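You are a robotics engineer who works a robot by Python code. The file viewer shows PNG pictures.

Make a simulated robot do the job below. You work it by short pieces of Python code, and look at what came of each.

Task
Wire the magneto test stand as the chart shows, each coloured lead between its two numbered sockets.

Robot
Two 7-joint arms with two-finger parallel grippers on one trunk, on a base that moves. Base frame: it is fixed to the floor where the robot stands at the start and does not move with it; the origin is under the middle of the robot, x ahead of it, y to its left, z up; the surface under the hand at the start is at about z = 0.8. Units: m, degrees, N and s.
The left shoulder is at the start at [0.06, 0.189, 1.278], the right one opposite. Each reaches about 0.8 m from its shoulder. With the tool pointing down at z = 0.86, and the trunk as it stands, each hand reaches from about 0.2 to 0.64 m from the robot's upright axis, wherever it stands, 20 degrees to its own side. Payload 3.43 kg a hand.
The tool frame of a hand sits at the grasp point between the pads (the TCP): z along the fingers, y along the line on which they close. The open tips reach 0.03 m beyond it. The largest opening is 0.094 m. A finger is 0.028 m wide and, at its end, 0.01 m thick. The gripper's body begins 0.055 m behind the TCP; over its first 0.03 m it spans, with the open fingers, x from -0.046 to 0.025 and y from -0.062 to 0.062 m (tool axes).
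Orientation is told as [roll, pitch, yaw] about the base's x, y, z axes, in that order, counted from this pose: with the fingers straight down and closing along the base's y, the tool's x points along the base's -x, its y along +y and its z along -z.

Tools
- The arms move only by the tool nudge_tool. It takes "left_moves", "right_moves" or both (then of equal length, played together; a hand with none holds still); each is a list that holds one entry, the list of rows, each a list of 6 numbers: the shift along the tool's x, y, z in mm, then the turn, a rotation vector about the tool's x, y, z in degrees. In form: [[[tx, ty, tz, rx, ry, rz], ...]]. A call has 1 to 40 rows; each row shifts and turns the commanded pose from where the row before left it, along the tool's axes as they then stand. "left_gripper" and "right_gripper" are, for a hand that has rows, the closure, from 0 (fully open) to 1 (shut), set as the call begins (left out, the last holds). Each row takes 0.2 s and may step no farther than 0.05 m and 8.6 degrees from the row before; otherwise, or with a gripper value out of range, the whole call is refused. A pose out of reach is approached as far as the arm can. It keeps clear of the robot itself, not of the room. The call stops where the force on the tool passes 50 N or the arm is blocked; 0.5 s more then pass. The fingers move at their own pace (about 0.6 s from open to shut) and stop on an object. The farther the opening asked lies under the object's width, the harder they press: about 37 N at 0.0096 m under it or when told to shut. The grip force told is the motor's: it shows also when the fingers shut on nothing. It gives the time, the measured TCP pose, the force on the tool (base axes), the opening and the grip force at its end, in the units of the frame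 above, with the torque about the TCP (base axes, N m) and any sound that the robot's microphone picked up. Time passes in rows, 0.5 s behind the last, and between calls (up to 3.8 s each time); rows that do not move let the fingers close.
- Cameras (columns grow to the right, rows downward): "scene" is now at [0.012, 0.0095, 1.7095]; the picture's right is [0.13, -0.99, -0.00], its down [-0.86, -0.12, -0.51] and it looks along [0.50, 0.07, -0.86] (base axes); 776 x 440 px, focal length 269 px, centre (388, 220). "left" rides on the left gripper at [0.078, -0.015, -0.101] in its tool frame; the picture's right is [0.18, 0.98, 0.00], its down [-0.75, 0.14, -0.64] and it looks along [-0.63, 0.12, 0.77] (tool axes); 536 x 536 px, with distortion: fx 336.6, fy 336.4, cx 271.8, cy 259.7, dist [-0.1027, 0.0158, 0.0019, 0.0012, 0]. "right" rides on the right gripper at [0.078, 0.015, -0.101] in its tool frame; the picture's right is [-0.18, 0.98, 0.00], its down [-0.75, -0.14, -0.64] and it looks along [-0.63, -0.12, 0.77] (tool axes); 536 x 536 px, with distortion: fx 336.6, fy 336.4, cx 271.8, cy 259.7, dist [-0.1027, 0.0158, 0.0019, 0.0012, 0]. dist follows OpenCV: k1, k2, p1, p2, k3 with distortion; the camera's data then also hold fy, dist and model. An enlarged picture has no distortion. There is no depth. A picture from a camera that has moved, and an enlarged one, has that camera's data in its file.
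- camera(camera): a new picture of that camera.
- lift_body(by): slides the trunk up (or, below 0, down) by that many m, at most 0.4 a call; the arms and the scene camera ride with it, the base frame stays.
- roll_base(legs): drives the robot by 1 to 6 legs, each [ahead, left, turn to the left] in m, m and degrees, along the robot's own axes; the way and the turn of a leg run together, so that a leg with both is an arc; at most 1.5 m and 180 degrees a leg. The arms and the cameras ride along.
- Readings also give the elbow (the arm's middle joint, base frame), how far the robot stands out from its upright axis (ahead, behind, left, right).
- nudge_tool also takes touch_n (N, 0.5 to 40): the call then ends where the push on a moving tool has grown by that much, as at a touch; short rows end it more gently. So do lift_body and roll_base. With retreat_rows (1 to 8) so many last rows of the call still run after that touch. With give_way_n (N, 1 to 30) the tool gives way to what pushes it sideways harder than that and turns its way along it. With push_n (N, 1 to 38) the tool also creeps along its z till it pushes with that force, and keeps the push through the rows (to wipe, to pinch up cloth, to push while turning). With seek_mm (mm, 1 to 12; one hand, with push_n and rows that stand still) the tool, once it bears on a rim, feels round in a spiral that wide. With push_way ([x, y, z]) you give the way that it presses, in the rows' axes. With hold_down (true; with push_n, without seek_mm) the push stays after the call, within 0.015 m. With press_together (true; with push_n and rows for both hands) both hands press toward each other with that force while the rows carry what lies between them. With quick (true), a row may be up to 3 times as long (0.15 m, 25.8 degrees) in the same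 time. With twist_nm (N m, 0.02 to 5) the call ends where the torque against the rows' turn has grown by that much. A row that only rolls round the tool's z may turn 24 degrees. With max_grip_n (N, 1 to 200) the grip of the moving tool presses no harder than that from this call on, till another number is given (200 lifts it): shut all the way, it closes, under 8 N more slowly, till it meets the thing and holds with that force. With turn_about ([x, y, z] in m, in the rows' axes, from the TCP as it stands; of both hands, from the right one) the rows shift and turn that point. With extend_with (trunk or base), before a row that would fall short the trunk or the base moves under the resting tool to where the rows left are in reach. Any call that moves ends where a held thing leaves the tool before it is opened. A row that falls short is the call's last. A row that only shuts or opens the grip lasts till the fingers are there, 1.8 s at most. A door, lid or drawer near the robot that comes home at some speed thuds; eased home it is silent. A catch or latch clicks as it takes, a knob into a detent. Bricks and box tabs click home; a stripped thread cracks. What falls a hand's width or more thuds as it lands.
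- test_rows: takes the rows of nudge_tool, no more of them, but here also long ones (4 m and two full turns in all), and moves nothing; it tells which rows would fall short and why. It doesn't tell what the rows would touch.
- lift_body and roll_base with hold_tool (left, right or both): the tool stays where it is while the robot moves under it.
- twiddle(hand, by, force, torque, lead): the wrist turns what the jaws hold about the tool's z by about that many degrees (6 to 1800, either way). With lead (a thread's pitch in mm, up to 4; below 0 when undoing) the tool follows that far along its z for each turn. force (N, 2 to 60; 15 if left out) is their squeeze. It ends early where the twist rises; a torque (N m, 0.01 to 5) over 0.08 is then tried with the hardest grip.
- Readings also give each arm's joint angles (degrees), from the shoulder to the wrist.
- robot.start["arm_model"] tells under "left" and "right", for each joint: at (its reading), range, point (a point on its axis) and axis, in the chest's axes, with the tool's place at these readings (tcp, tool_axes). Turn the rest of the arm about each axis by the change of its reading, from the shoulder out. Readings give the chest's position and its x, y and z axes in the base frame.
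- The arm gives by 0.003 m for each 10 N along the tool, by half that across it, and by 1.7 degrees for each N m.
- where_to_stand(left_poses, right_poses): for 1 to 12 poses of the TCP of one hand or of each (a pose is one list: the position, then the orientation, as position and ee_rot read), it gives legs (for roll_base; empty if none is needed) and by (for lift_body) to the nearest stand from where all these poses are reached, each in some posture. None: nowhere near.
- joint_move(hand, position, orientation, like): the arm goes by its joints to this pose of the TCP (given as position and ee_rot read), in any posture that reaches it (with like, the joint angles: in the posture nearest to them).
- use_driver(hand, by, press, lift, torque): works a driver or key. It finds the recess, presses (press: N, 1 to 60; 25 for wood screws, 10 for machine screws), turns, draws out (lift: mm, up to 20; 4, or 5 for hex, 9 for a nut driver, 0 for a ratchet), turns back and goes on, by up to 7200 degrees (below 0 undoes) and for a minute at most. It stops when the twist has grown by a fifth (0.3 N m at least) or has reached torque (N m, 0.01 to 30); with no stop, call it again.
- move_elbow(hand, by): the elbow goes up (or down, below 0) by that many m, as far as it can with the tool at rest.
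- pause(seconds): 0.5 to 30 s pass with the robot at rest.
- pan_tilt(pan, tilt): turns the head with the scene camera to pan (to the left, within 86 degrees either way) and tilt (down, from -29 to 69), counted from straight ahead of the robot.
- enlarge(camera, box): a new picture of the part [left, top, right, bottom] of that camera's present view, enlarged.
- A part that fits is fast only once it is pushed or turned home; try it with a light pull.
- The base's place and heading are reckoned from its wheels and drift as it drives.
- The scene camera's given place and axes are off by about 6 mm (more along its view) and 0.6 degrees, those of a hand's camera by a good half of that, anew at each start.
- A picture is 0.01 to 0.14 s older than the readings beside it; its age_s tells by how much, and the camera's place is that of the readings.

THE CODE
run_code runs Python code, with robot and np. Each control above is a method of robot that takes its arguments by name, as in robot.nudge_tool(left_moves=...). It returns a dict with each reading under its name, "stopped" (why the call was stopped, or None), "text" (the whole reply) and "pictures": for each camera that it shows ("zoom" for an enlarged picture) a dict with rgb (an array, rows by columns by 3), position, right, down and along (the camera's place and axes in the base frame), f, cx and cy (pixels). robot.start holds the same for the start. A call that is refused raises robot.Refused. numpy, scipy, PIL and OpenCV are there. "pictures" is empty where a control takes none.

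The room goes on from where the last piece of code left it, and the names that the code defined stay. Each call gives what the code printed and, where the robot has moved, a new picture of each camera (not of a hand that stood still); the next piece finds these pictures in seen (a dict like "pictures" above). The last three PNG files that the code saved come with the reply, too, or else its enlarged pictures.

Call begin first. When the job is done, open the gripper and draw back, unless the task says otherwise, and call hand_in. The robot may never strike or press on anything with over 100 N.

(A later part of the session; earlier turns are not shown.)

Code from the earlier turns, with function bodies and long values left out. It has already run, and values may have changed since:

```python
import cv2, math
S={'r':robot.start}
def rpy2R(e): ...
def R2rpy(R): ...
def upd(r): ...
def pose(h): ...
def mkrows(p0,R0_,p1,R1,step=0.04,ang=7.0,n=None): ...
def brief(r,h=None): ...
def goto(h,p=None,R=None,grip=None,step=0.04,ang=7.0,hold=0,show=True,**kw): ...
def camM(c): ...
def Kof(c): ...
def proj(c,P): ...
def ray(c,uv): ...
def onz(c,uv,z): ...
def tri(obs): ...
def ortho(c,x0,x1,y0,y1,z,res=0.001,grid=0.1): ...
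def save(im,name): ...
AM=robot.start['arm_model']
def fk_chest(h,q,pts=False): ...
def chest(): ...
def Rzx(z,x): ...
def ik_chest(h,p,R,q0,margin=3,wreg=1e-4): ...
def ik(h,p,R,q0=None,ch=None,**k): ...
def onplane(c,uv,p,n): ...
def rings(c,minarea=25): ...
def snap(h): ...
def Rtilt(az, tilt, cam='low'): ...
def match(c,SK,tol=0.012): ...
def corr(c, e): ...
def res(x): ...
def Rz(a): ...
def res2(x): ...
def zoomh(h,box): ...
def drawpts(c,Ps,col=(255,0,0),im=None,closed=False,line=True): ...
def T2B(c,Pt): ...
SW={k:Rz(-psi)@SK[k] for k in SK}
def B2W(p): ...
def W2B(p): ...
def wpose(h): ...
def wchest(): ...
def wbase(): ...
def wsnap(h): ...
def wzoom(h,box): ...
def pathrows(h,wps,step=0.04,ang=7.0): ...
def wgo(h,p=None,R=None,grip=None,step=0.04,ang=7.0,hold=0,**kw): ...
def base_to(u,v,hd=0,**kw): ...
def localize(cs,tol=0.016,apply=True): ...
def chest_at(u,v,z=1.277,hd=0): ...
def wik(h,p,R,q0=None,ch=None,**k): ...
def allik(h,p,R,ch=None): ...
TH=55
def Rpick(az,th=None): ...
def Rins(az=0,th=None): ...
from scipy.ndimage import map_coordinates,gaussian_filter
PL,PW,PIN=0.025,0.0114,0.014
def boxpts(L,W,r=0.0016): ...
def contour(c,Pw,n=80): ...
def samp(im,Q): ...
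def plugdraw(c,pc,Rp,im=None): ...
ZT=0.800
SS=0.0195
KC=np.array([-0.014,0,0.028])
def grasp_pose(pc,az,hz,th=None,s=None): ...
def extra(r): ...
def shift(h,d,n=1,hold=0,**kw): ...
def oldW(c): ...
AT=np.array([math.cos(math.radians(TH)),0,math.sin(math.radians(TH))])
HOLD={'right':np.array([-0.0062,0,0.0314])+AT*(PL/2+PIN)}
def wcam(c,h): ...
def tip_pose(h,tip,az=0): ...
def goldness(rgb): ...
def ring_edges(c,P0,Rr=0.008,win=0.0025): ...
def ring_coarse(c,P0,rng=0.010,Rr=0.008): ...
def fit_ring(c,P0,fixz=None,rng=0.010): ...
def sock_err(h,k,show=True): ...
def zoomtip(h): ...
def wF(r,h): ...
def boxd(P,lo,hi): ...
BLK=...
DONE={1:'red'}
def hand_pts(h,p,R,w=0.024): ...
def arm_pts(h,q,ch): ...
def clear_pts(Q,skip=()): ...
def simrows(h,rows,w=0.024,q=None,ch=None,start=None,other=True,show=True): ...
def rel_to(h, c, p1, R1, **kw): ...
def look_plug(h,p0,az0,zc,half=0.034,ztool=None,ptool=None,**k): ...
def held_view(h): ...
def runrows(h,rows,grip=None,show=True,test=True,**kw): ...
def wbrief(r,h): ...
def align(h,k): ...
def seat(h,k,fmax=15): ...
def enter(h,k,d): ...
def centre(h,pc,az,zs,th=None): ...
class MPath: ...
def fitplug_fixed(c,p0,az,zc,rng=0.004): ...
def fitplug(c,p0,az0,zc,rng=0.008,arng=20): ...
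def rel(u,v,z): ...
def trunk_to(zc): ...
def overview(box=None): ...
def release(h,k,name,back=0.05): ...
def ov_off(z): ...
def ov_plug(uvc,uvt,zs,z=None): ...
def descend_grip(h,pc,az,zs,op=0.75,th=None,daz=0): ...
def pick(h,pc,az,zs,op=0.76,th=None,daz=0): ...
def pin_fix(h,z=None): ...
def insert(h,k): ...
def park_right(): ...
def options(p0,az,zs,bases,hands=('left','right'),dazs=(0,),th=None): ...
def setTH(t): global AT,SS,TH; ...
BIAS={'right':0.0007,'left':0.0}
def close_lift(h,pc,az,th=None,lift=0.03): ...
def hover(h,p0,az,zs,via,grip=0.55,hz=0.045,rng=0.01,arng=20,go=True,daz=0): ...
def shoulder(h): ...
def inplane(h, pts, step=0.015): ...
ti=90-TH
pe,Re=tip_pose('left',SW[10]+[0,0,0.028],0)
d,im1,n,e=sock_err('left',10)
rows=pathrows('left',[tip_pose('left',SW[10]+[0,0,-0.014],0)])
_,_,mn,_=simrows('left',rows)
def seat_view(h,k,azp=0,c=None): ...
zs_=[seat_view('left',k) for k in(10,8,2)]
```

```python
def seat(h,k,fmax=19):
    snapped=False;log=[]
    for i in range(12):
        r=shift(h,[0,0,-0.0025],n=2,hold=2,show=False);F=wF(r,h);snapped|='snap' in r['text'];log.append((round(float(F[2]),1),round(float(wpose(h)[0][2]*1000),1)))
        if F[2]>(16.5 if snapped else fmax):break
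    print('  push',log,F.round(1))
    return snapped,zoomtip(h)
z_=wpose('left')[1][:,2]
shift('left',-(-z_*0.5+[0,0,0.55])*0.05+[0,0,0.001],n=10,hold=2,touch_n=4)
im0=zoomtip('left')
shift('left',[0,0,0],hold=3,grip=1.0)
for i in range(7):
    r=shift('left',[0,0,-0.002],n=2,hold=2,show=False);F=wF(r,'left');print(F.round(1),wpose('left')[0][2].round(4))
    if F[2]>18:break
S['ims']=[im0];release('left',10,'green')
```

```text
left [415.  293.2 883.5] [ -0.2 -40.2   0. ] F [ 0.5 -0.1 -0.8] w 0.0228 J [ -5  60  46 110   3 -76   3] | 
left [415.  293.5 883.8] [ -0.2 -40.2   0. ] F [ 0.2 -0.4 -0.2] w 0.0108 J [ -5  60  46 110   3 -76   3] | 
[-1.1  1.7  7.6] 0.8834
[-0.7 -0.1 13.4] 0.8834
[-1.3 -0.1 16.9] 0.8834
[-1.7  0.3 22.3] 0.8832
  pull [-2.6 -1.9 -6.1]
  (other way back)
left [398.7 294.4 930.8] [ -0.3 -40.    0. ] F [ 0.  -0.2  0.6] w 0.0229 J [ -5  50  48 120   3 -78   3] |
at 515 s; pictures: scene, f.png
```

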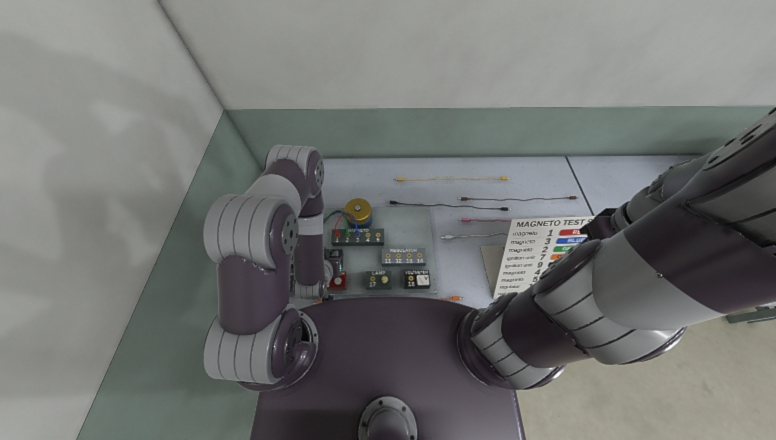

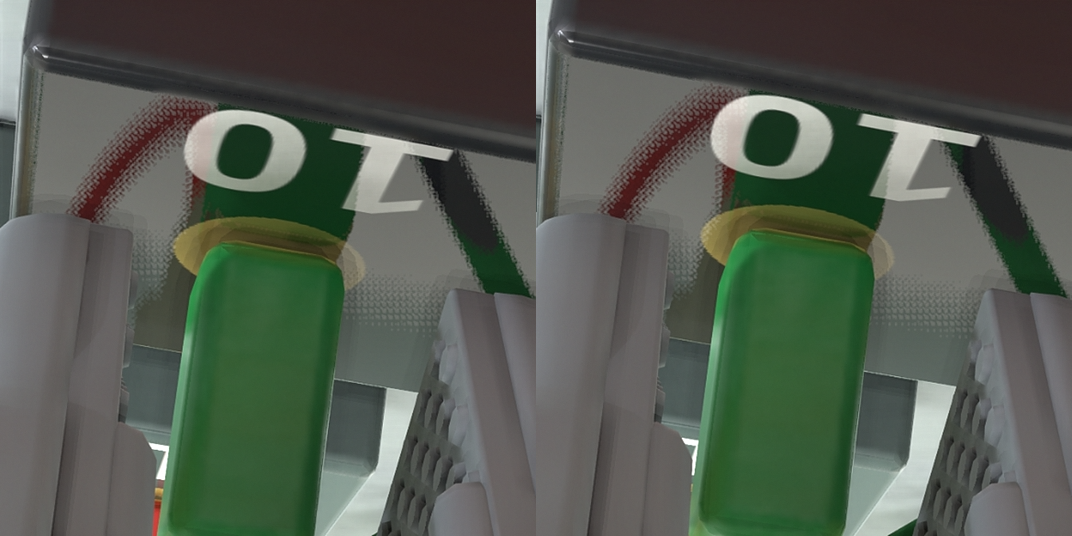

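```python
p,R=wpose('left')
rows=pathrows('left',inplane('left',[(p,ti),(p+[0,0,0.07],30),([0.40,0.30,1.08],0),([0.36,0.30,1.12],0)]))
simrows('left',rows);r=runrows('left',rows)
r=base_to(0.0,0.10,0)
r=upd(robot.pause(seconds=0.5))
localize([wsnap('left')])
c=wsnap('left');save(ortho(c,0.2,0.5,-0.1,0.6,0.806,0.0007,0.05),'f.png')
```

```text
sim left err 0.0 q [ -1   4  19 137   0  20   0] wrist rng [  0 -77  -1] [ 1 20  0] {'p10': 33, 'p8': 51, 'ign': 54, 'k16': 56, 'b16': 57}
left [ 361.9  296.2 1121.2] [ 0.4 -0.1 -1.6] F [0.6 0.6 0.5] w 0.0229 J [ -3   8  13 140  -1  19   2] | 
base [ 0.002  0.104 -0.79 ] None
localize n 12 shift [ 3.9 -1.7] rot 0.08 res 0.36
at 523 s; pictures: scene, right, left, f.png
```

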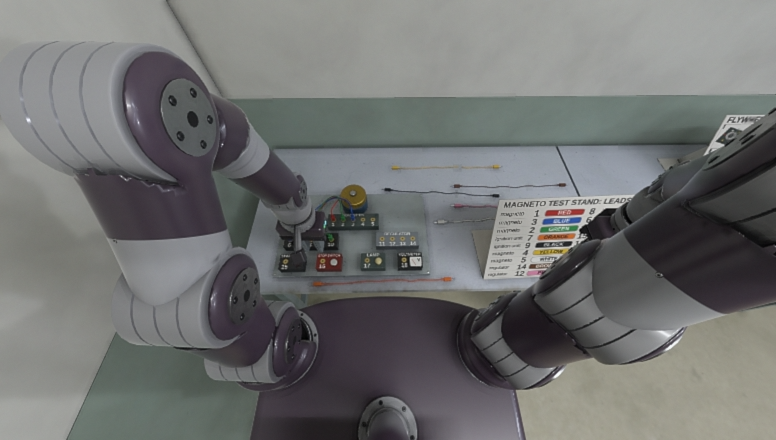

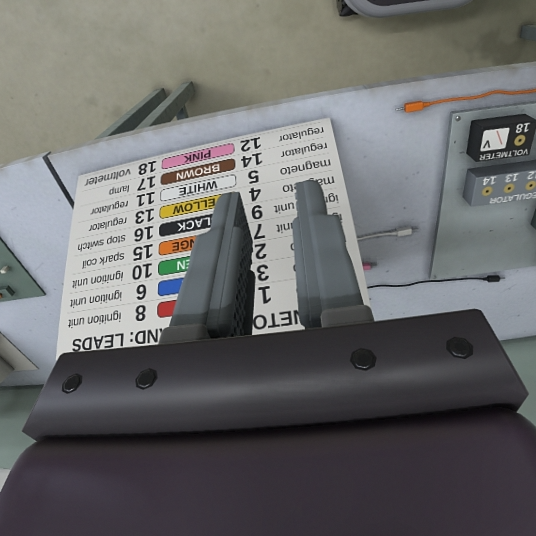

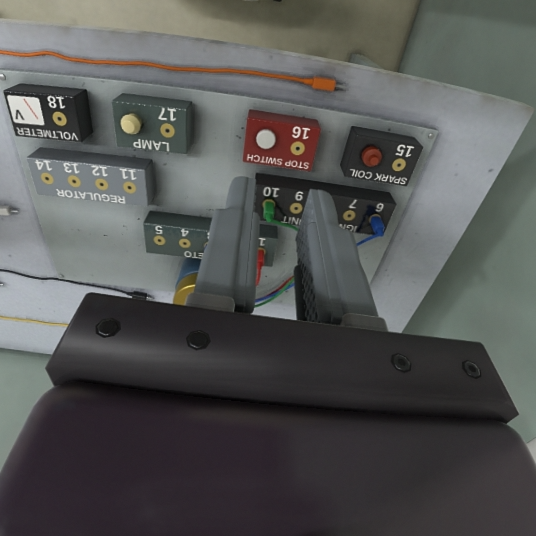

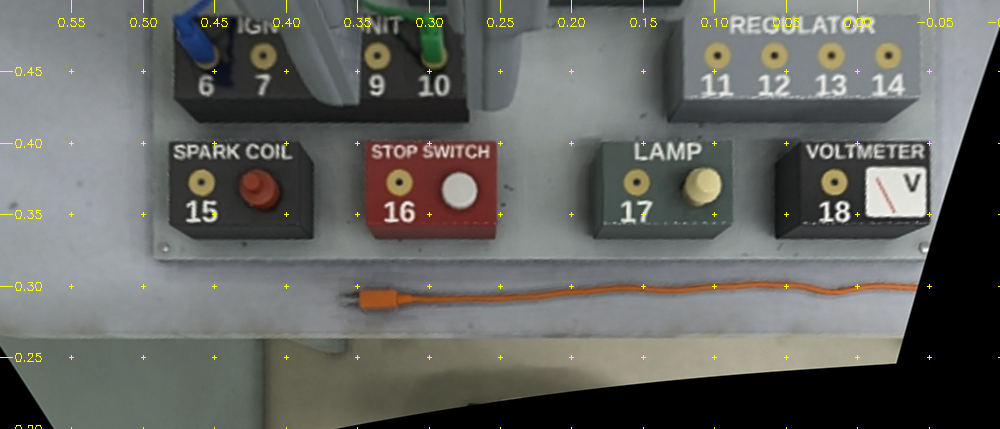

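```python
setTH(55)
BLK['plate']=([0.317,-0.052,0.7],[0.659,0.497,0.812]);BLK['table']=([0.265,-2,0.7],[0.93,0.605,0.80])
for k in('b15','b16','b17','b18'): BLK[k][0][0]=0.332;BLK[k][1][0]=0.384
BLK['mag']=([0.491,0.124,0.7],[0.544,0.316,0.846]);BLK['reg']=([0.412,-0.017,0.7],[0.465,0.136,0.846]);BLK['ign']=([0.412,0.27,0.7],[0.465,0.46,0.846])
options([0.291,0.336],91,ZT,[(-0.05,-0.05),(-0.1,-0.05),(-0.1,-0.15),(-0.15,-0.05),(-0.05,0.18),(-0.1,0.18)],dazs=(-20,))
```

```text
-20 left (-0.05, -0.05) [   5   77   39   84   56  -65 -160] {'b16': 8, 'b17': 25, 'k16': 25}
-20 left (-0.1, -0.05) [   4   79   33   80   61  -60 -168] {'b16': 8, 'b17': 25, 'k16': 25}
-20 left (-0.1, -0.05) [   4   59   87   25 -107   52  -10] {'b16': 8, 'b17': 25, 'k16': 25}
-20 left (-0.1, -0.05) [  4  59  88  24  74 -52 169] {'b16': 8, 'b17': 25, 'k16': 25}
-20 left (-0.1, -0.15) [  24   65   67   44 -130   52   -4] {'b16': 8, 'b17': 25, 'k16': 25}
-20 left (-0.1, -0.15) [ 24  62  81  26  54 -48 169] {'b16': 8, 'b17': 25, 'k16': 25}
-20 left (-0.15, -0.05) [   3   68   63   40 -106   52  -11] {'b16': 8, 'b17': 25, 'k16': 25}
-20 left (-0.15, -0.05) [  3  68  64  39  74 -52 169] {'b16': 8, 'b17': 25, 'k16': 25}
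-20 left (-0.05, 0.18) [ -44  101  -12  101  108  -51 -169] {'b16': 8, 'b17': 25, 'k16': 25}
-20 left (-0.05, 0.18) [-44  89  12  87 -70  52   9] {'b16': 8, 'b17': 25, 'k16': 25}
-20 left (-0.05, 0.18) [-44  64  74  32 121 -60 169] {'b16': 8, 'b17': 25, 'k16': 25}
-20 left (-0.1, 0.18) [-38  73  51  46 115 -59 169] {'b16': 8, 'b17': 25, 'k16': 25}
-20 right (-0.05, -0.05) [ -61   97   15   39  -19  -27 -169] {'b16': 8, 'b17': 25, 'k16': 25}
-20 right (-0.05, -0.05) [-61  95  25  28 159  24  14] {'b16': 8, 'b17': 25, 'k16': 25}
-20 right (-0.1, -0.05) [ -56  107    6   28  -40  -20 -151] {'b16': 8, 'b17': 25, 'k16': 25}
-20 right (-0.1, -0.05) [-56 106  10  24 138  19  32] {'b16': 8, 'b17': 25, 'k16': 25}
-20 right (-0.05, 0.18) [-37  62  75  40 144  52   3] {'b16': 8, 'b17': 25, 'k16': 25}
-20 right (-0.1, 0.18) [ -31   66   72   30  -47  -46 -169] {'b16': 8, 'b17': 25, 'k16': 25}
-20 right (-0.1, 0.18) [-31  71  53  52 138  52   4] {'b16': 8, 'b17': 25, 'k16': 25}
at 523 s; pictures: none, as the robot has not moved
```

```python
setTH(51)
options([0.291,0.336],91,ZT,[(-0.08,0.12),(-0.08,0.05),(-0.1,0.1)],dazs=(-20,),hands=('left',))
r=wgo('right',rel(0.12,-0.42,1.2),Rtilt(-150,0));cb=wsnap('right')
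r=wgo('right',rel(0.22,-0.40,1.21),Rtilt(0,0),show=False)
save(cb['rgb'],'f.png');print([onz(cb,uv,0).round(2) for uv in[(268,0),(268,170),(0,100),(535,100)]])
```

```text
-20 left (-0.08, 0.12) [ -30   81   24   85   93  -50 -168] {'b16': 11, 'k16': 23, 'b17': 25}
-20 left (-0.08, 0.12) [-30  72  42  71 -84  50   7] {'b16': 11, 'k16': 23, 'b17': 25}
-20 left (-0.08, 0.12) [-30  58  80  33 107 -53 169] {'b16': 11, 'k16': 23, 'b17': 25}
-20 left (-0.08, 0.05) [ -16   78   30   86   76  -53 -162] {'b16': 11, 'k16': 23, 'b17': 25}
-20 left (-0.08, 0.05) [-16  63  61  61 -97  51   7] {'b16': 11, 'k16': 23, 'b17': 25}
-20 left (-0.08, 0.05) [-16  54  91  26  94 -51 169] {'b16': 11, 'k16': 23, 'b17': 25}
-20 left (-0.1, 0.1) [ -24   83   18   87   88  -51 -169] {'b16': 11, 'k16': 23, 'b17': 25}
-20 left (-0.1, 0.1) [-24  75  34  76 -89  51   7] {'b16': 11, 'k16': 23, 'b17': 25}
-20 left (-0.1, 0.1) [-24  60  75  36 102 -52 169] {'b16': 11, 'k16': 23, 'b17': 25}
right [ 111.4 -313.4 1200. ] [  -0.2    0.2 -150.3] F [-0.7  0.3  0.4] w 0.0226 J [ 77   4  -7 144   0  39  73] | 
[array([ 0.18, -0.27,  0.  ]), array([-0.38, -0.46,  0.  ]), array([-0.43,  0.63,  0.  ]), array([ 0.26, -1.32,  0.  ])]
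at 533 s; pictures: scene, f.png
```

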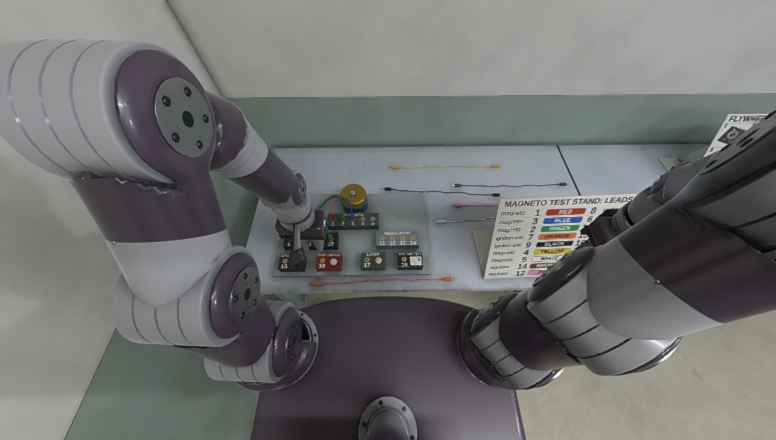

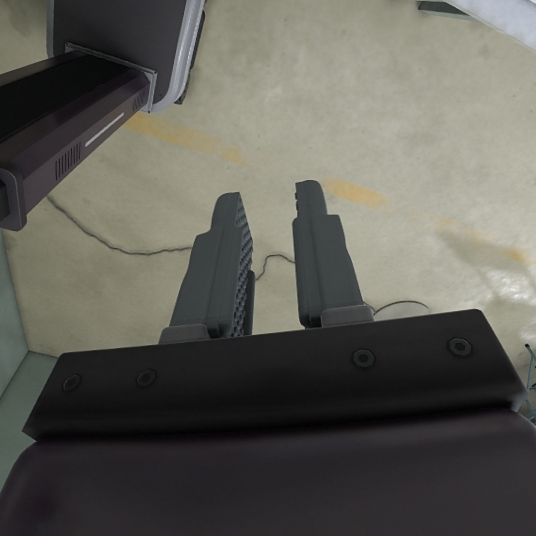

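```python
print('cord',[onz(cb,uv,0).round(2) for uv in[(50,200),(130,253),(190,248)]])
r=base_to(-0.08,0.11,0)
localize([wsnap('left')])
o=hover('left',[0.291,0.336],91,ZT,[([0.28,0.30,1.05],Rtilt(-60,0)),([0.28,0.31,0.97],Rpick(71,10)),([0.28,0.315,0.92],Rpick(71,40))],daz=-20,grip=0.55,hz=0.05)
if o: pc,az,im=o;save(im,'f.png')
```

```text
cord [array([-0.84,  0.44,  0.  ]), array([-1.04,  0.05,  0.  ]), array([-0.9 , -0.24,  0.  ])]
base [-0.077  0.108 -0.574] None
localize n 11 shift [-1.7 -0.4] rot -0.17 res 0.36
sim left err 0.0 q [-27  60  67  53 -81  51   0] wrist rng [-84   8 -61] [ 0 51  0] {'table': 0, 'plate': 2, 'b16': 11, 'k16': 23, 'b17': 25}
left [284.5 317.4 878.5] [  -0.4   50.8 -109.3] F [-0.   0.1 -0.3] w 0.0426 J [-27  41  82  52 -78  52  -6] | 
 plug [291.8 335.6 806. ] 91.4 score 42.5 in tool [-44.    1.4  60.4] daz 20.3
at 540 s; pictures: scene, right, left, f.png
```

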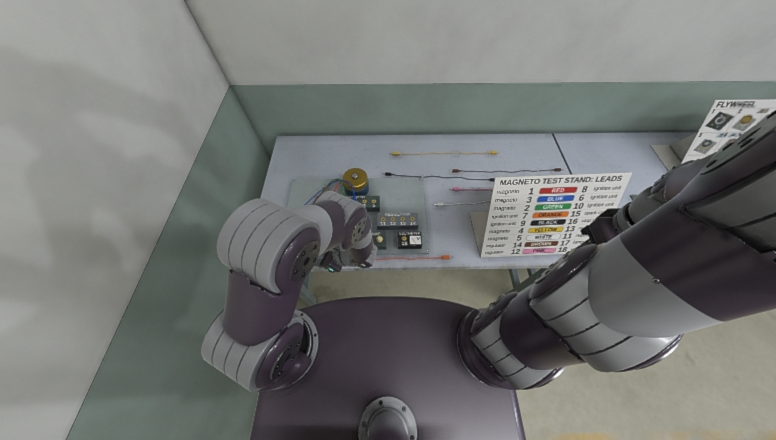

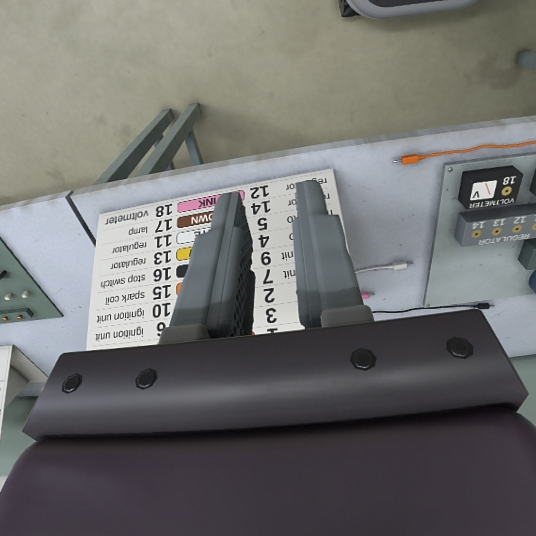

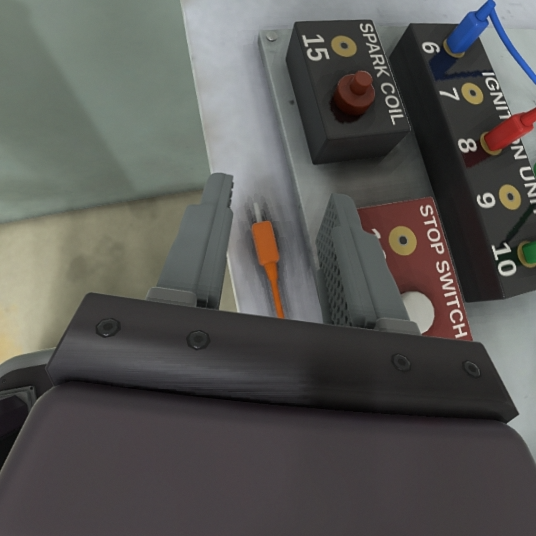

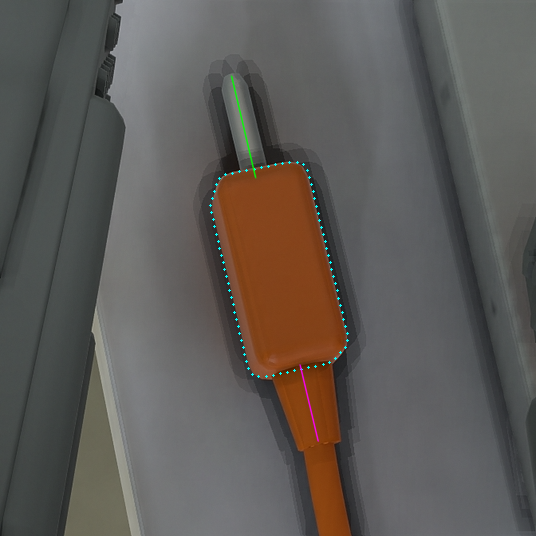

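```python
SS-=0.001;BIAS['left']=-0.0003
pick('left',pc,az,ZT,op=0.70,daz=-20)
```

```text
plug [291.7 335.2 806. ] 91.4 score 45.3 in tool [-14.1  -1.9  38.2] daz 19.9
left [282.7 312.4 830.8] [   0.    51.2 -109. ] F [0.8 0.9 2.2] w 0.0275 J [-28  56  77  43 -78  52  -4] | touch row 9 
 touch corner z 802.3
 plug [291.2 335.5 807.2] 91.4 score 43.8 in tool [-3.8  0.5 32.6] daz 20.3
  along err 2.5 side 0.5
left [283.6 315.9 829.9] [  -0.1   51.3 -108.9] F [-0.9  1.6  3.6] w 0.0275 J [-28  56  77  43 -78  52  -5] | touch row 5 
 plug [292.5 335.3 807.1] 91.4 score 44.7 in tool [-5.5 -0.5 30.6] daz 20.3
  along err -0.1 side -0.5
left [284.6 316.  861.7] [  -0.1   51.1 -109.2] F [ 0.1 -0.1  0.1] w 0.0108 J [-27  47  80  49 -78  52  -5] |
at 552 s; pictures: scene, left, f.png
```

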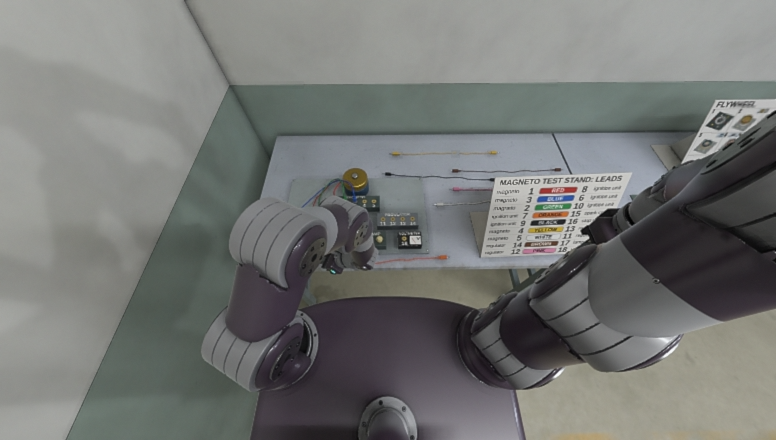

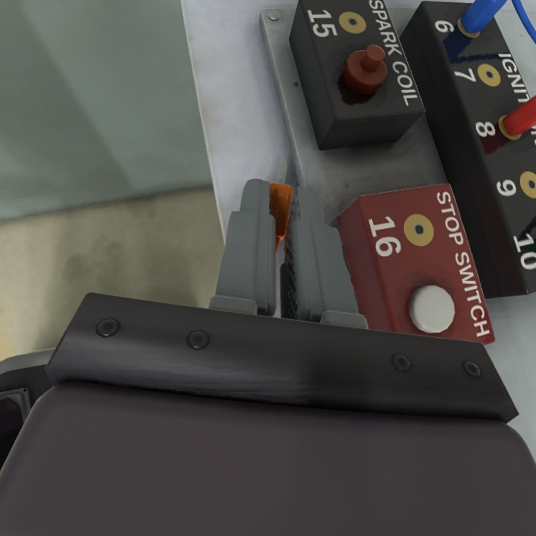

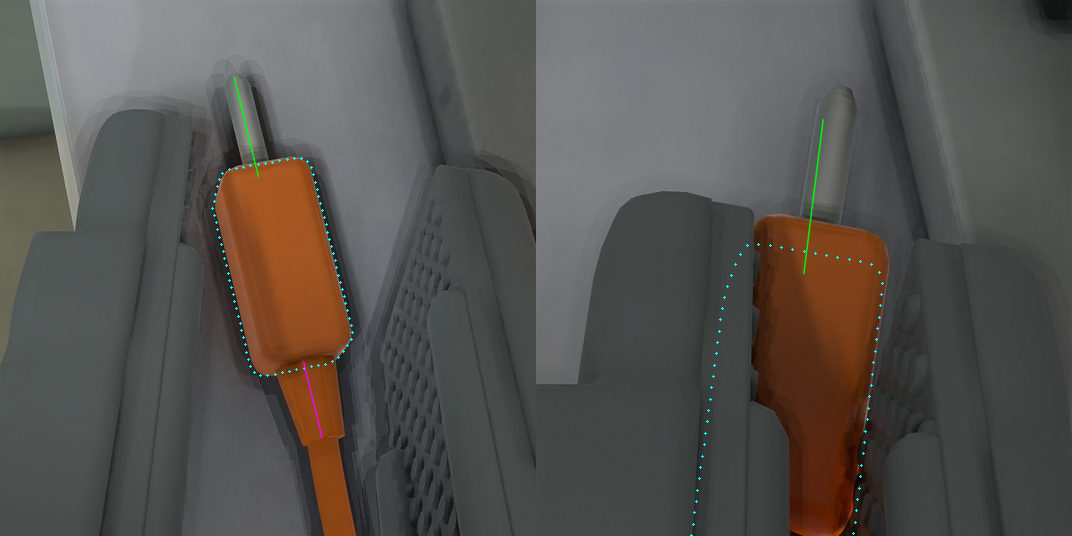

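```python
def regrip(h,zs,fwd,lift=0.03):
    shift(h,[0,0,-(lift-0.006)],n=4,hold=1,show=False,touch_n=3)
    r=shift(h,[0,0,-0.012],n=12,touch_n=2.5,show=False);shift(h,[0,0,0.0012],hold=2,show=False)
    shift(h,[0,0,0],hold=3,grip=0.84,show=False)
    R=wpose(h)[1];a=R@AT;a[2]=0;a/=np.linalg.norm(a)
    shift(h,a*fwd,n=2,hold=2,show=False)
    r=shift(h,[0,0,-0.005],n=5,touch_n=2.5,show=False);shift(h,[0,0,0.0012],hold=2,show=False)
    p,R=wsnap(h)['tool'];pc=p+R@KC+a*(SS-PL/2);az=math.degrees(math.atan2(a[1],a[0]))
    pc,az,im1=look_plug(h,pc,az,zs+0.006,rng=0.004,arng=5,ztool=0.005)
    im2=close_lift(h,pc,az);save(np.hstack([im1,im2]),'f.png')
setTH(51);regrip('left',ZT,0.0025)
```

```text
left [284.7 317.6 831. ] [   0.    51.2 -109.1] F [0.6 0.8 1.6] w 0.0108 J [-28  56  77  44 -78  52  -5] | touch row 8 
left [284.8 317.4 829.5] [  -0.1   51.2 -109.1] F [0.3 0.5 1.8] w 0.015 J [-27  56  77  43 -79  52  -4] | touch row 5 
 plug [292.3 338.2 806.2] 71.1 score 40.6 in tool [-5.   0.6 31.2] daz -0.2
left [285.3 318.3 862.4] [  -0.3   51.2 -109.2] F [-0.1  0.3  0.2] w 0.0105 J [-27  47  80  50 -78  52  -5] |
at 562 s; pictures: scene, f.png
```

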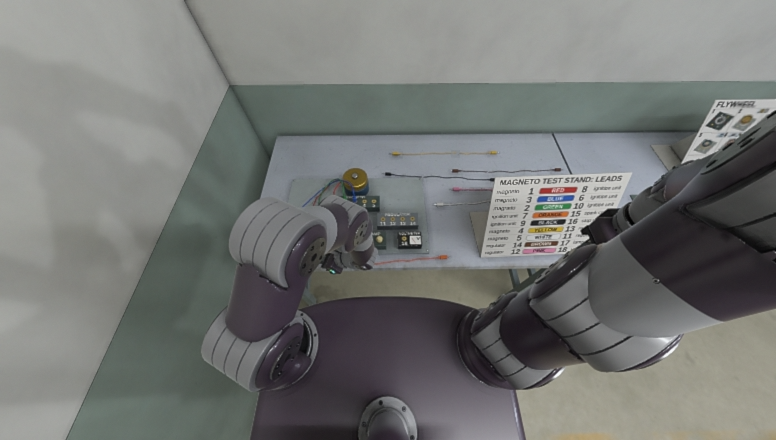

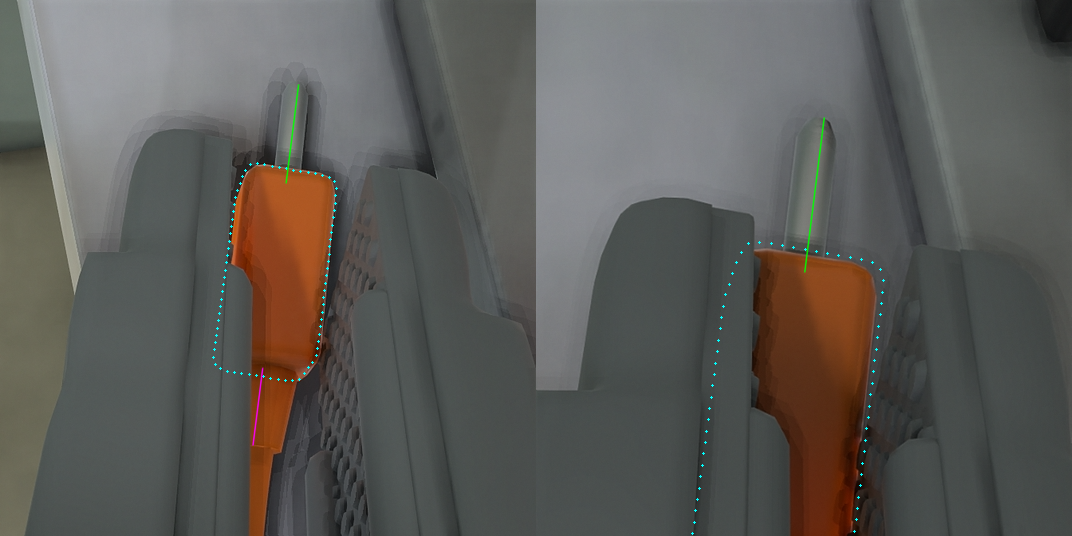

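```python
rows=pathrows('left',[([0.29,0.29,0.95],Rpick(71,30)),([0.29,0.19,1.06],Rpick(71,0)),([0.29,0.07,1.13],Rtilt(-75,15)),([0.29,-0.03,1.17],Rtilt(-65,30))],step=0.015,ang=5)
simrows('left',rows)
r=runrows('left',rows+[[0]*6]*3)
trunk_to(1.385)
r=upd(robot.pause(seconds=4))
print(wpose('left')[0])
z=overview([[0.25,0.4,0.8],[0.25,-0.3,0.8],[0.6,0.4,0.8],[0.6,-0.3,0.8]])
```

```text
sim left err 0.0 q [-41   2  40  95  40  18 -59] wrist rng [-79  18 -90] [40 49 -6] {'b16': 21, 'plate': 34, 'k16': 40, 'table': 45, 'b15': 46}
left [ 290.   -29.9 1169. ] [ -0.3 -30.2 -64.6] F [-0.  -0.1 -0.1] w 0.0105 J [-41   7  32 101  45  16 -64] | 
trunk 1.384 None
[ 0.2884 -0.0291  1.2818]
at 577 s; pictures: scene, right, left, 911_zoom.png
```

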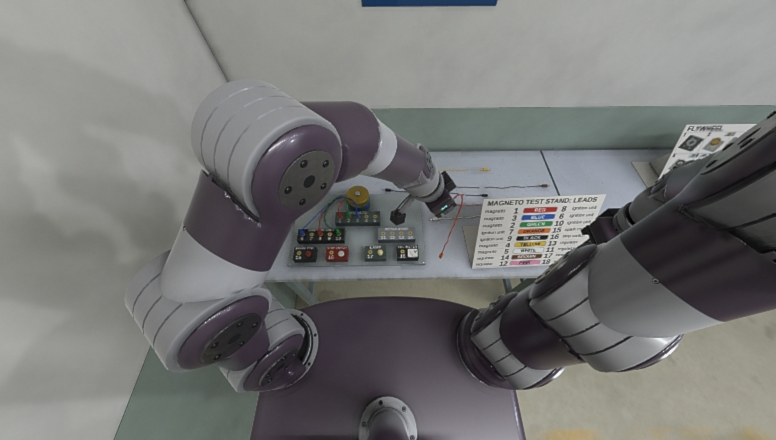

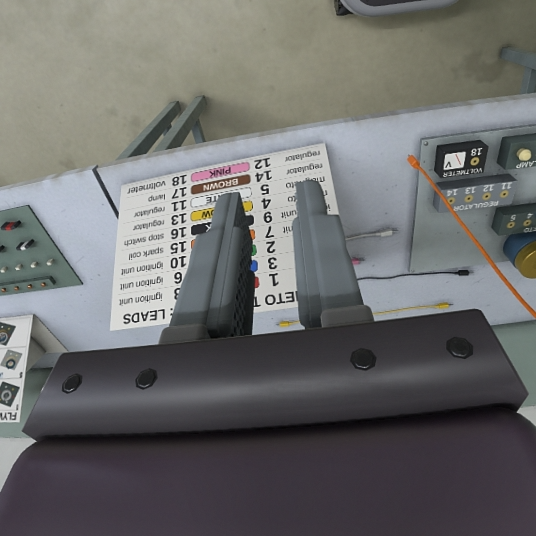

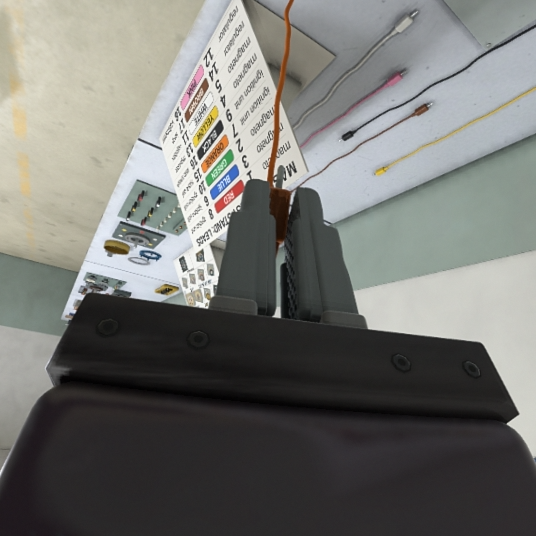

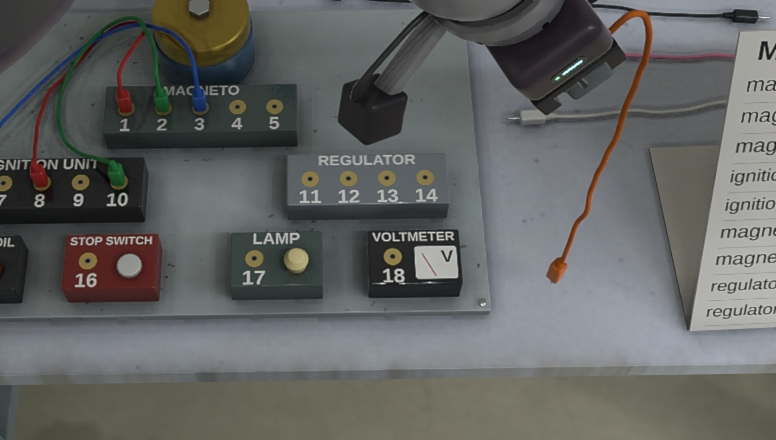

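```python
ti=90-TH
r=wgo('left',[0.32,-0.02,1.35],Rtilt(-50,ti),step=0.008,ang=3)
r=base_to(0.06,0.13,0)
p,R=wpose('left')
rows=pathrows('left',[([0.56,0.10,1.35],Rtilt(-27,ti))]+inplane('left',[([0.57,0.12,1.35],ti),([0.66,0.28,1.35],ti),([0.675,0.42,1.35],ti)],step=0.01),step=0.01,ang=3)
simrows('left',rows)
r=runrows('left',rows)
r=upd(robot.pause(seconds=5))
z=overview([[0.3,0.6,0.8],[0.3,0.0,0.8],[0.92,0.6,0.8],[0.92,0.0,0.8]])
```

```text
left [ 321.1  -20.  1350.2] [ -0.2 -39.3 -50.3] F [ 0.6 -0.5  0.3] w 0.0105 J [-40   3  22 108  41  10 -48] | 
base [ 0.062  0.13  -0.404] None
sim left err 0.0 q [11 27  8 89  0 16  0] wrist rng [  0   8 -46] [39 16  0] {'arm': 190, 'wallL': 208, 'wallB': 227, 'chart': 335, 'drum': 422}
left [ 670.8  422.  1352. ] [ -0.2 -39.1  10.6] F [ 0.2 -0.1 -1. ] w 0.0105 J [11 30  2 94  1 15 -1] |
at 602 s; pictures: scene, right, left, 922_zoom.png
```

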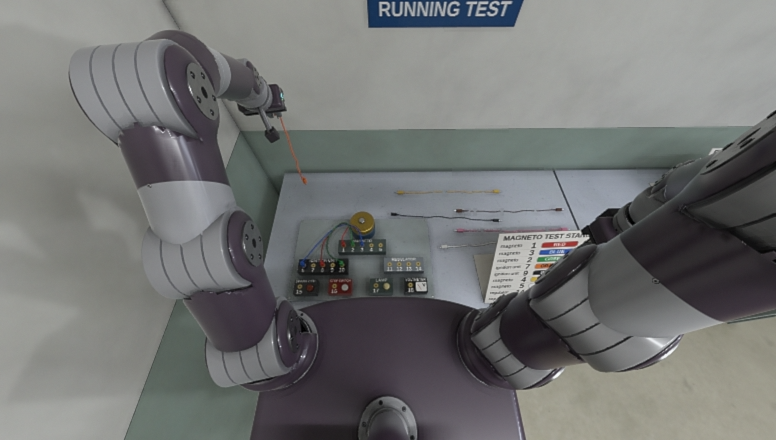

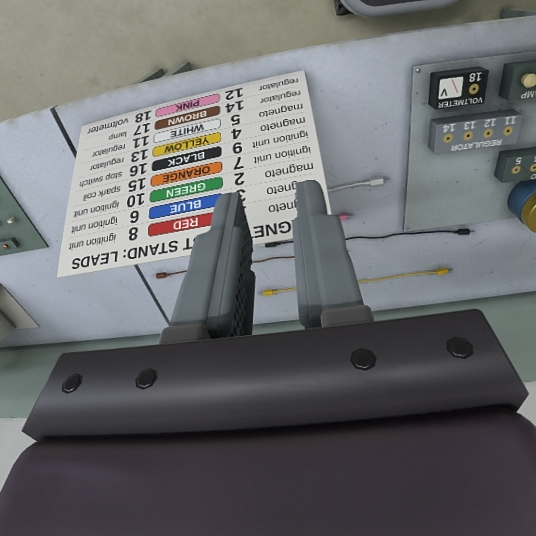

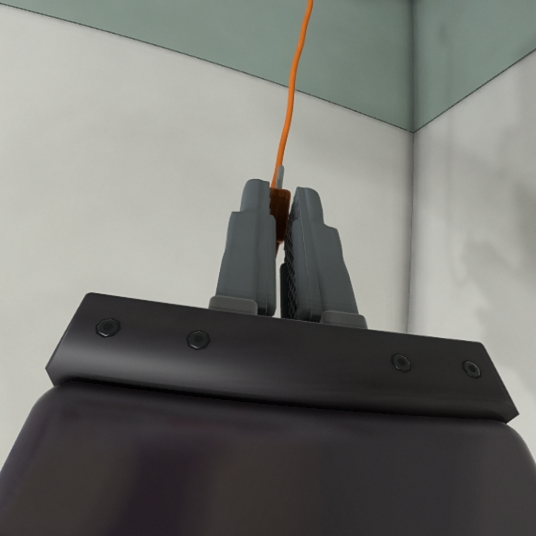

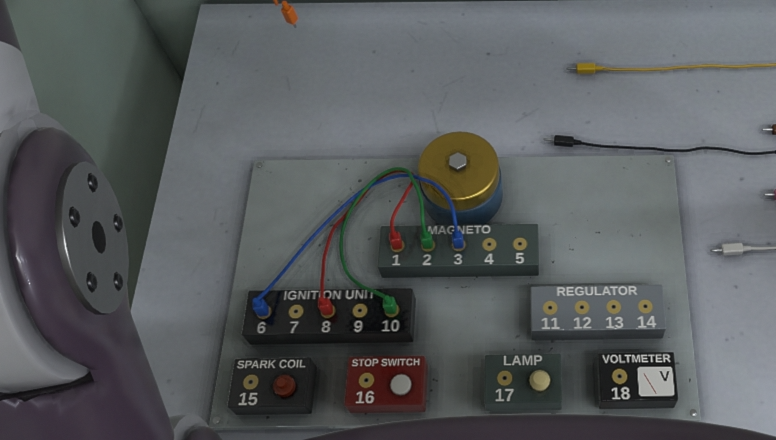

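```python
p,R=wpose('left')
r=runrows('left',pathrows('left',inplane('left',[(p,ti),([0.70,0.45,1.35],ti)],step=0.004)[1:]),show=False)
trunk_to(1.277)
r=upd(robot.pause(seconds=3))
p0=wpose('left')[0];pe,Re=tip_pose('left',SW[7]+[0,0,0.028],4)
pts=[(p0,ti),(np.r_[p0[:2],1.195],ti)]+[(np.r_[p0[:2]+(pe-p0)[:2]*f,zz],ti) for f,zz in[(0.36,1.15),(0.68,1.08),(0.9,1.0)]]
rows=pathrows('left',inplane('left',pts)[1:]+[(pe+[0,0,0.03],Re),(pe,Re)],step=0.015,ang=4)+[[0]*6]*3
simrows('left',rows+mkrows(pe,Re,pe-[0,0,0.042],Re))
r=runrows('left',rows)
d,im1,n,e=sock_err('left',7)
save(im1,'f.png')
```

```text
trunk 1.278 None
sim left err 0.0 q [ 24  55  49 103 -13 -65 -10] wrist rng [-14 -65 -10] [ 0 18  0] {'ign': 3, 'p6': 6, 'p8': 6, 'k15': 28, 'b15': 30}
left [415.7 399.4 922.6] [  0.1 -38.8   4.2] F [-0.1 -0.  -0.1] w 0.0105 J [ 24  52  42 115 -13 -66 -10] | 
socket 7 [-0.5  0.4 -0.6] n 72 e 0.036 | socket-tip [ -0.9   1.1 -28.2]
at 623 s; pictures: scene, right, left, f.png
```

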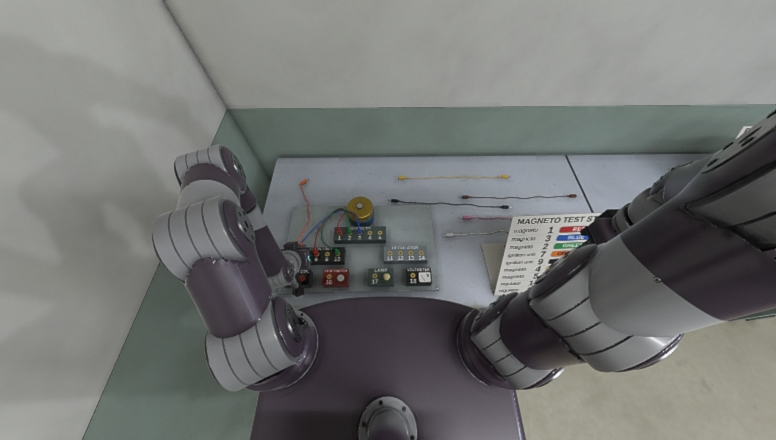

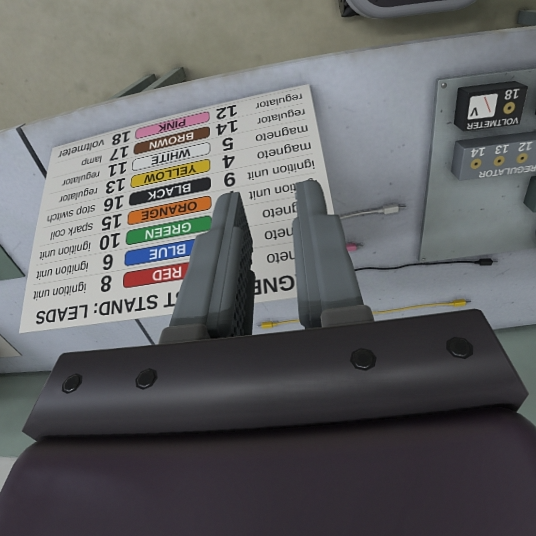

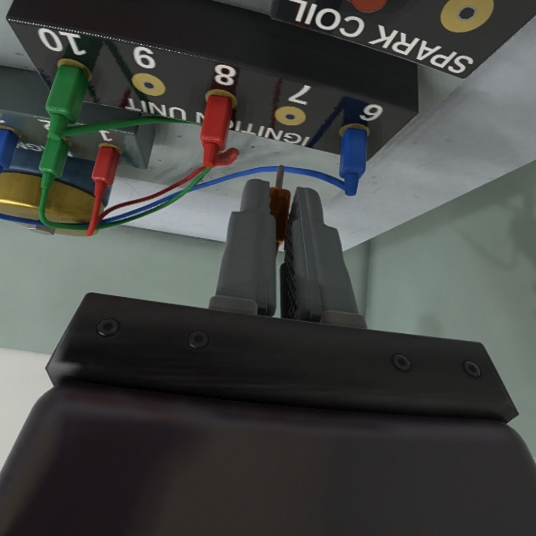

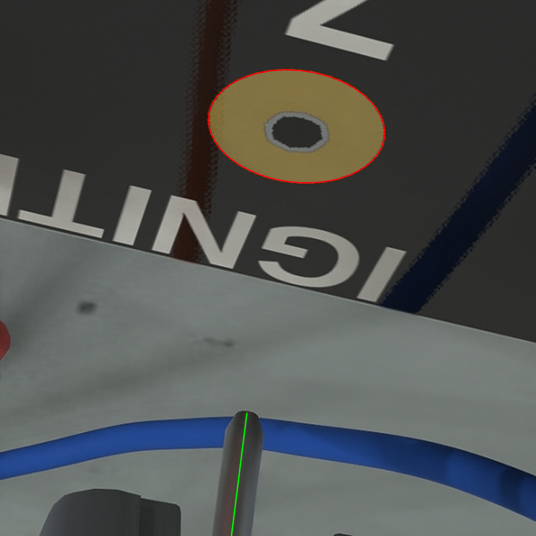

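```python
def release(h,k,name,back=0.05):
    F=wF(S['r'],h)
    for i in range(10):
        if F[2]<-1.5:break
        F=wF(shift(h,[0,0,min(0.003,max(0.0005,F[2]*0.00022))],n=1,hold=3,show=False),h)
    print('  pull',F.round(1));shift(h,[0,0,-0.001],hold=1,show=False)
    shift(h,[0,0,0],hold=3,grip=0.77,show=False);im=zoomtip(h);DONE[k]=name
    save(np.hstack(S['ims']+[im]),'f.png')
    z_=wpose(h)[1][:,2]
    for d in(-z_*back,(-z_*0.5+[0,0,0.55])*back,np.array([0,0,back])):
        try: shift(h,d,n=5,hold=1);return
        except Exception as e: print('  (other way back)')
if insert('left',7): release('left',7,'orange')
```

```text
pin side offset 0.05 width 3.3 score 25.0
socket 7 [-0.5  0.4 -0.6] n 72 e 0.038 | socket-tip [ -0.9   1.  -28.2]
socket 7 [ 0.6  2.5 -0. ] n 46 e 0.024 | socket-tip [-0.5  0.4 -4.8]
socket 7 [0.4 2.4 0.1] n 54 e 0.03 | socket-tip [-0.7  0.4 -4.7]
socket 7 [0.5 2.4 0. ] n 53 e 0.031 | socket-tip [-0.7  0.4 -4.8]
socket 7 [-0.2  2.8 -0. ] n 47 e 0.023 | socket-tip [-0.2 -0.4 -4.4]
socket 7 [-0.2  1.4  0.1] n 32 e 0.022 | socket-tip [1.3 0.1 3.2]
left [412.2 400.8 882.1] [  0.3 -39.3   4.1] F [-1.3  0.6  7.9] w 0.0105 J [ 25  60  43 107 -14 -68 -11] |  heard: snap
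  push [(2.0, 889.0), (5.2, 886.3), (10.0, 884.9), (7.9, 882.1), (10.5, 881.1), (17.7, 880.8)] [-2.6  0.8 17.7]
snap True
  pull [-1.6  0.  -4.1]
left [379.7 398.7 920.2] [  0.1 -38.7   4.2] F [-0.3 -0.4  0.2] w 0.022 J [ 29  52  46 117 -16 -71 -14] |
at 643 s; pictures: scene, left, f.png
```

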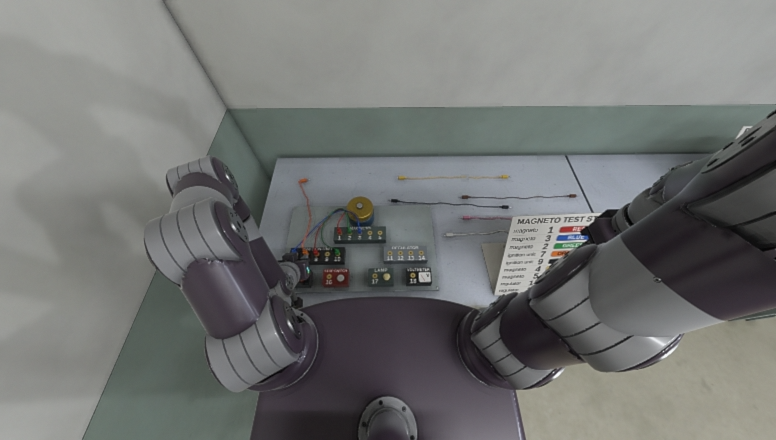

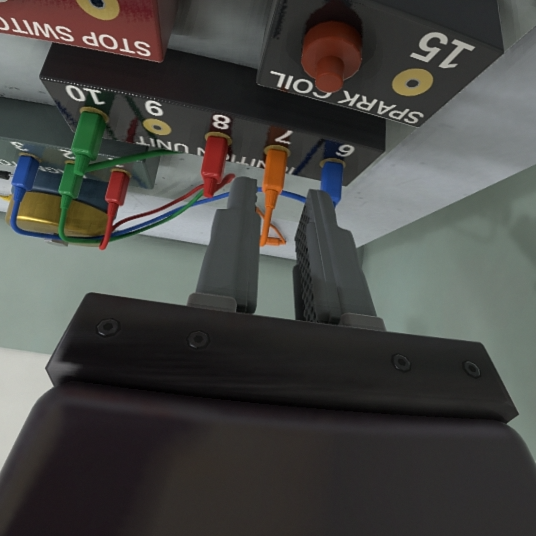

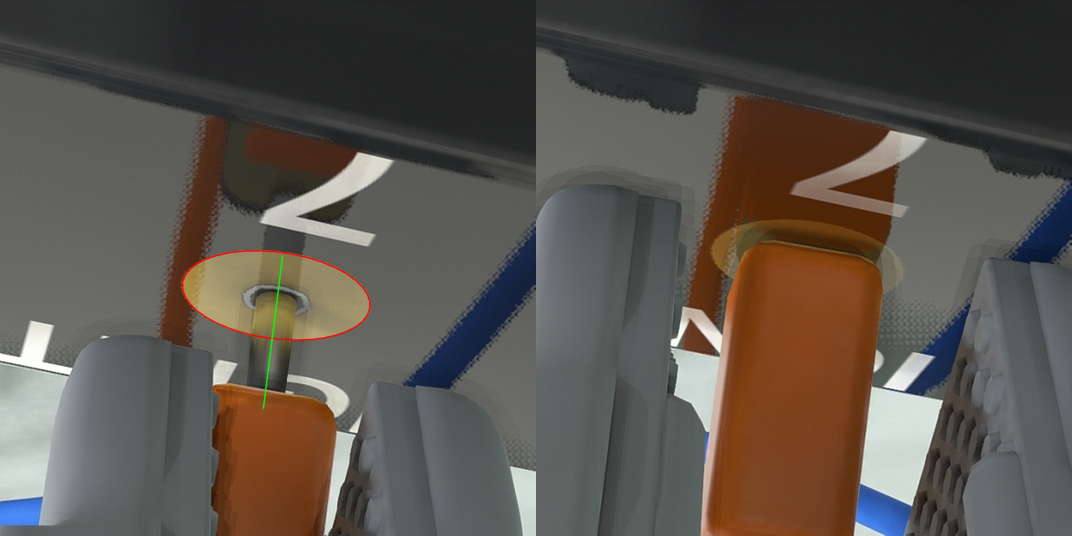

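```python
import inspect
def ring_edges(c,P0,Rr=0.008,win=0.0025):
    G=goldness(c['rgb']);ang=np.linspace(0,2*np.pi,72,endpoint=False);rs=np.linspace(Rr-win,Rr+win,61);pts=[]
    for a in ang:
        uv=proj(c,P0+rs[:,None]*np.array([math.cos(a),math.sin(a),0]))
        if uv.min()<1 or uv.max()>534: continue
        g=map_coordinates(G,[uv[:,1],uv[:,0]],order=1);d=g[:-6]-g[6:];i=d.argmax()
        if d[i]<11 or i==0 or i==len(d)-1: continue
        lo,hi=max(0,i-3),min(len(g),i+10);half=(g[lo:hi].max()+g[lo:hi].min())/2
        js=[j for j in range(lo,hi-1) if g[j]>=half>g[j+1]]
        if not js: continue
        j=js[0];t=(g[j]-half)/(g[j]-g[j+1]);pts.append(uv[j]+t*(uv[j+1]-uv[j]))
    return np.array(pts)
def raise_left():
    p,R=wpose('left');s=shoulder('left');d=(p-s)[:2];d/=np.linalg.norm(d);ti=math.degrees(math.acos(-R[2,2]))
    rows=pathrows('left',[(p+[0,0,0.03],R)]+inplane('left',[(p+[0,0,0.07],30),(np.r_[s[:2]+d*0.29,1.09],0),(np.r_[s[:2]+d*0.29,1.13],0)]),step=0.02)
    simrows('left',rows);runrows('left',rows)
raise_left()
r=wgo('left',[0.53,0.42,1.13],Rtilt(10,0),grip=0.3,hold=2)
c=wsnap('left');save(ortho(c,0.6,0.9,0.3,0.6,0.806,0.0006,0.05),'f.png')
```

```text
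sim left err 0.0 q [ 18  17   8 130   0  25   0] wrist rng [-16 -71 -14] [ 0 25  0] {'k15': 39, 'p8': 45, 'p6': 47, 'p7': 47, 'b15': 58}
left [ 395.6  401.9 1129. ] [-0.3 -0.3 17.3] F [-0.  -0.1  0.3] w 0.022 J [ 18  16   8 131   0  25   0] | 
left [ 529.7  420.8 1128.8] [0.2 0.  9.9] F [ 0.6  0.3 -0.1] w 0.0651 J [ 15  36   2 100   0  42  -4] |
at 648 s; pictures: scene, left, f.png
```

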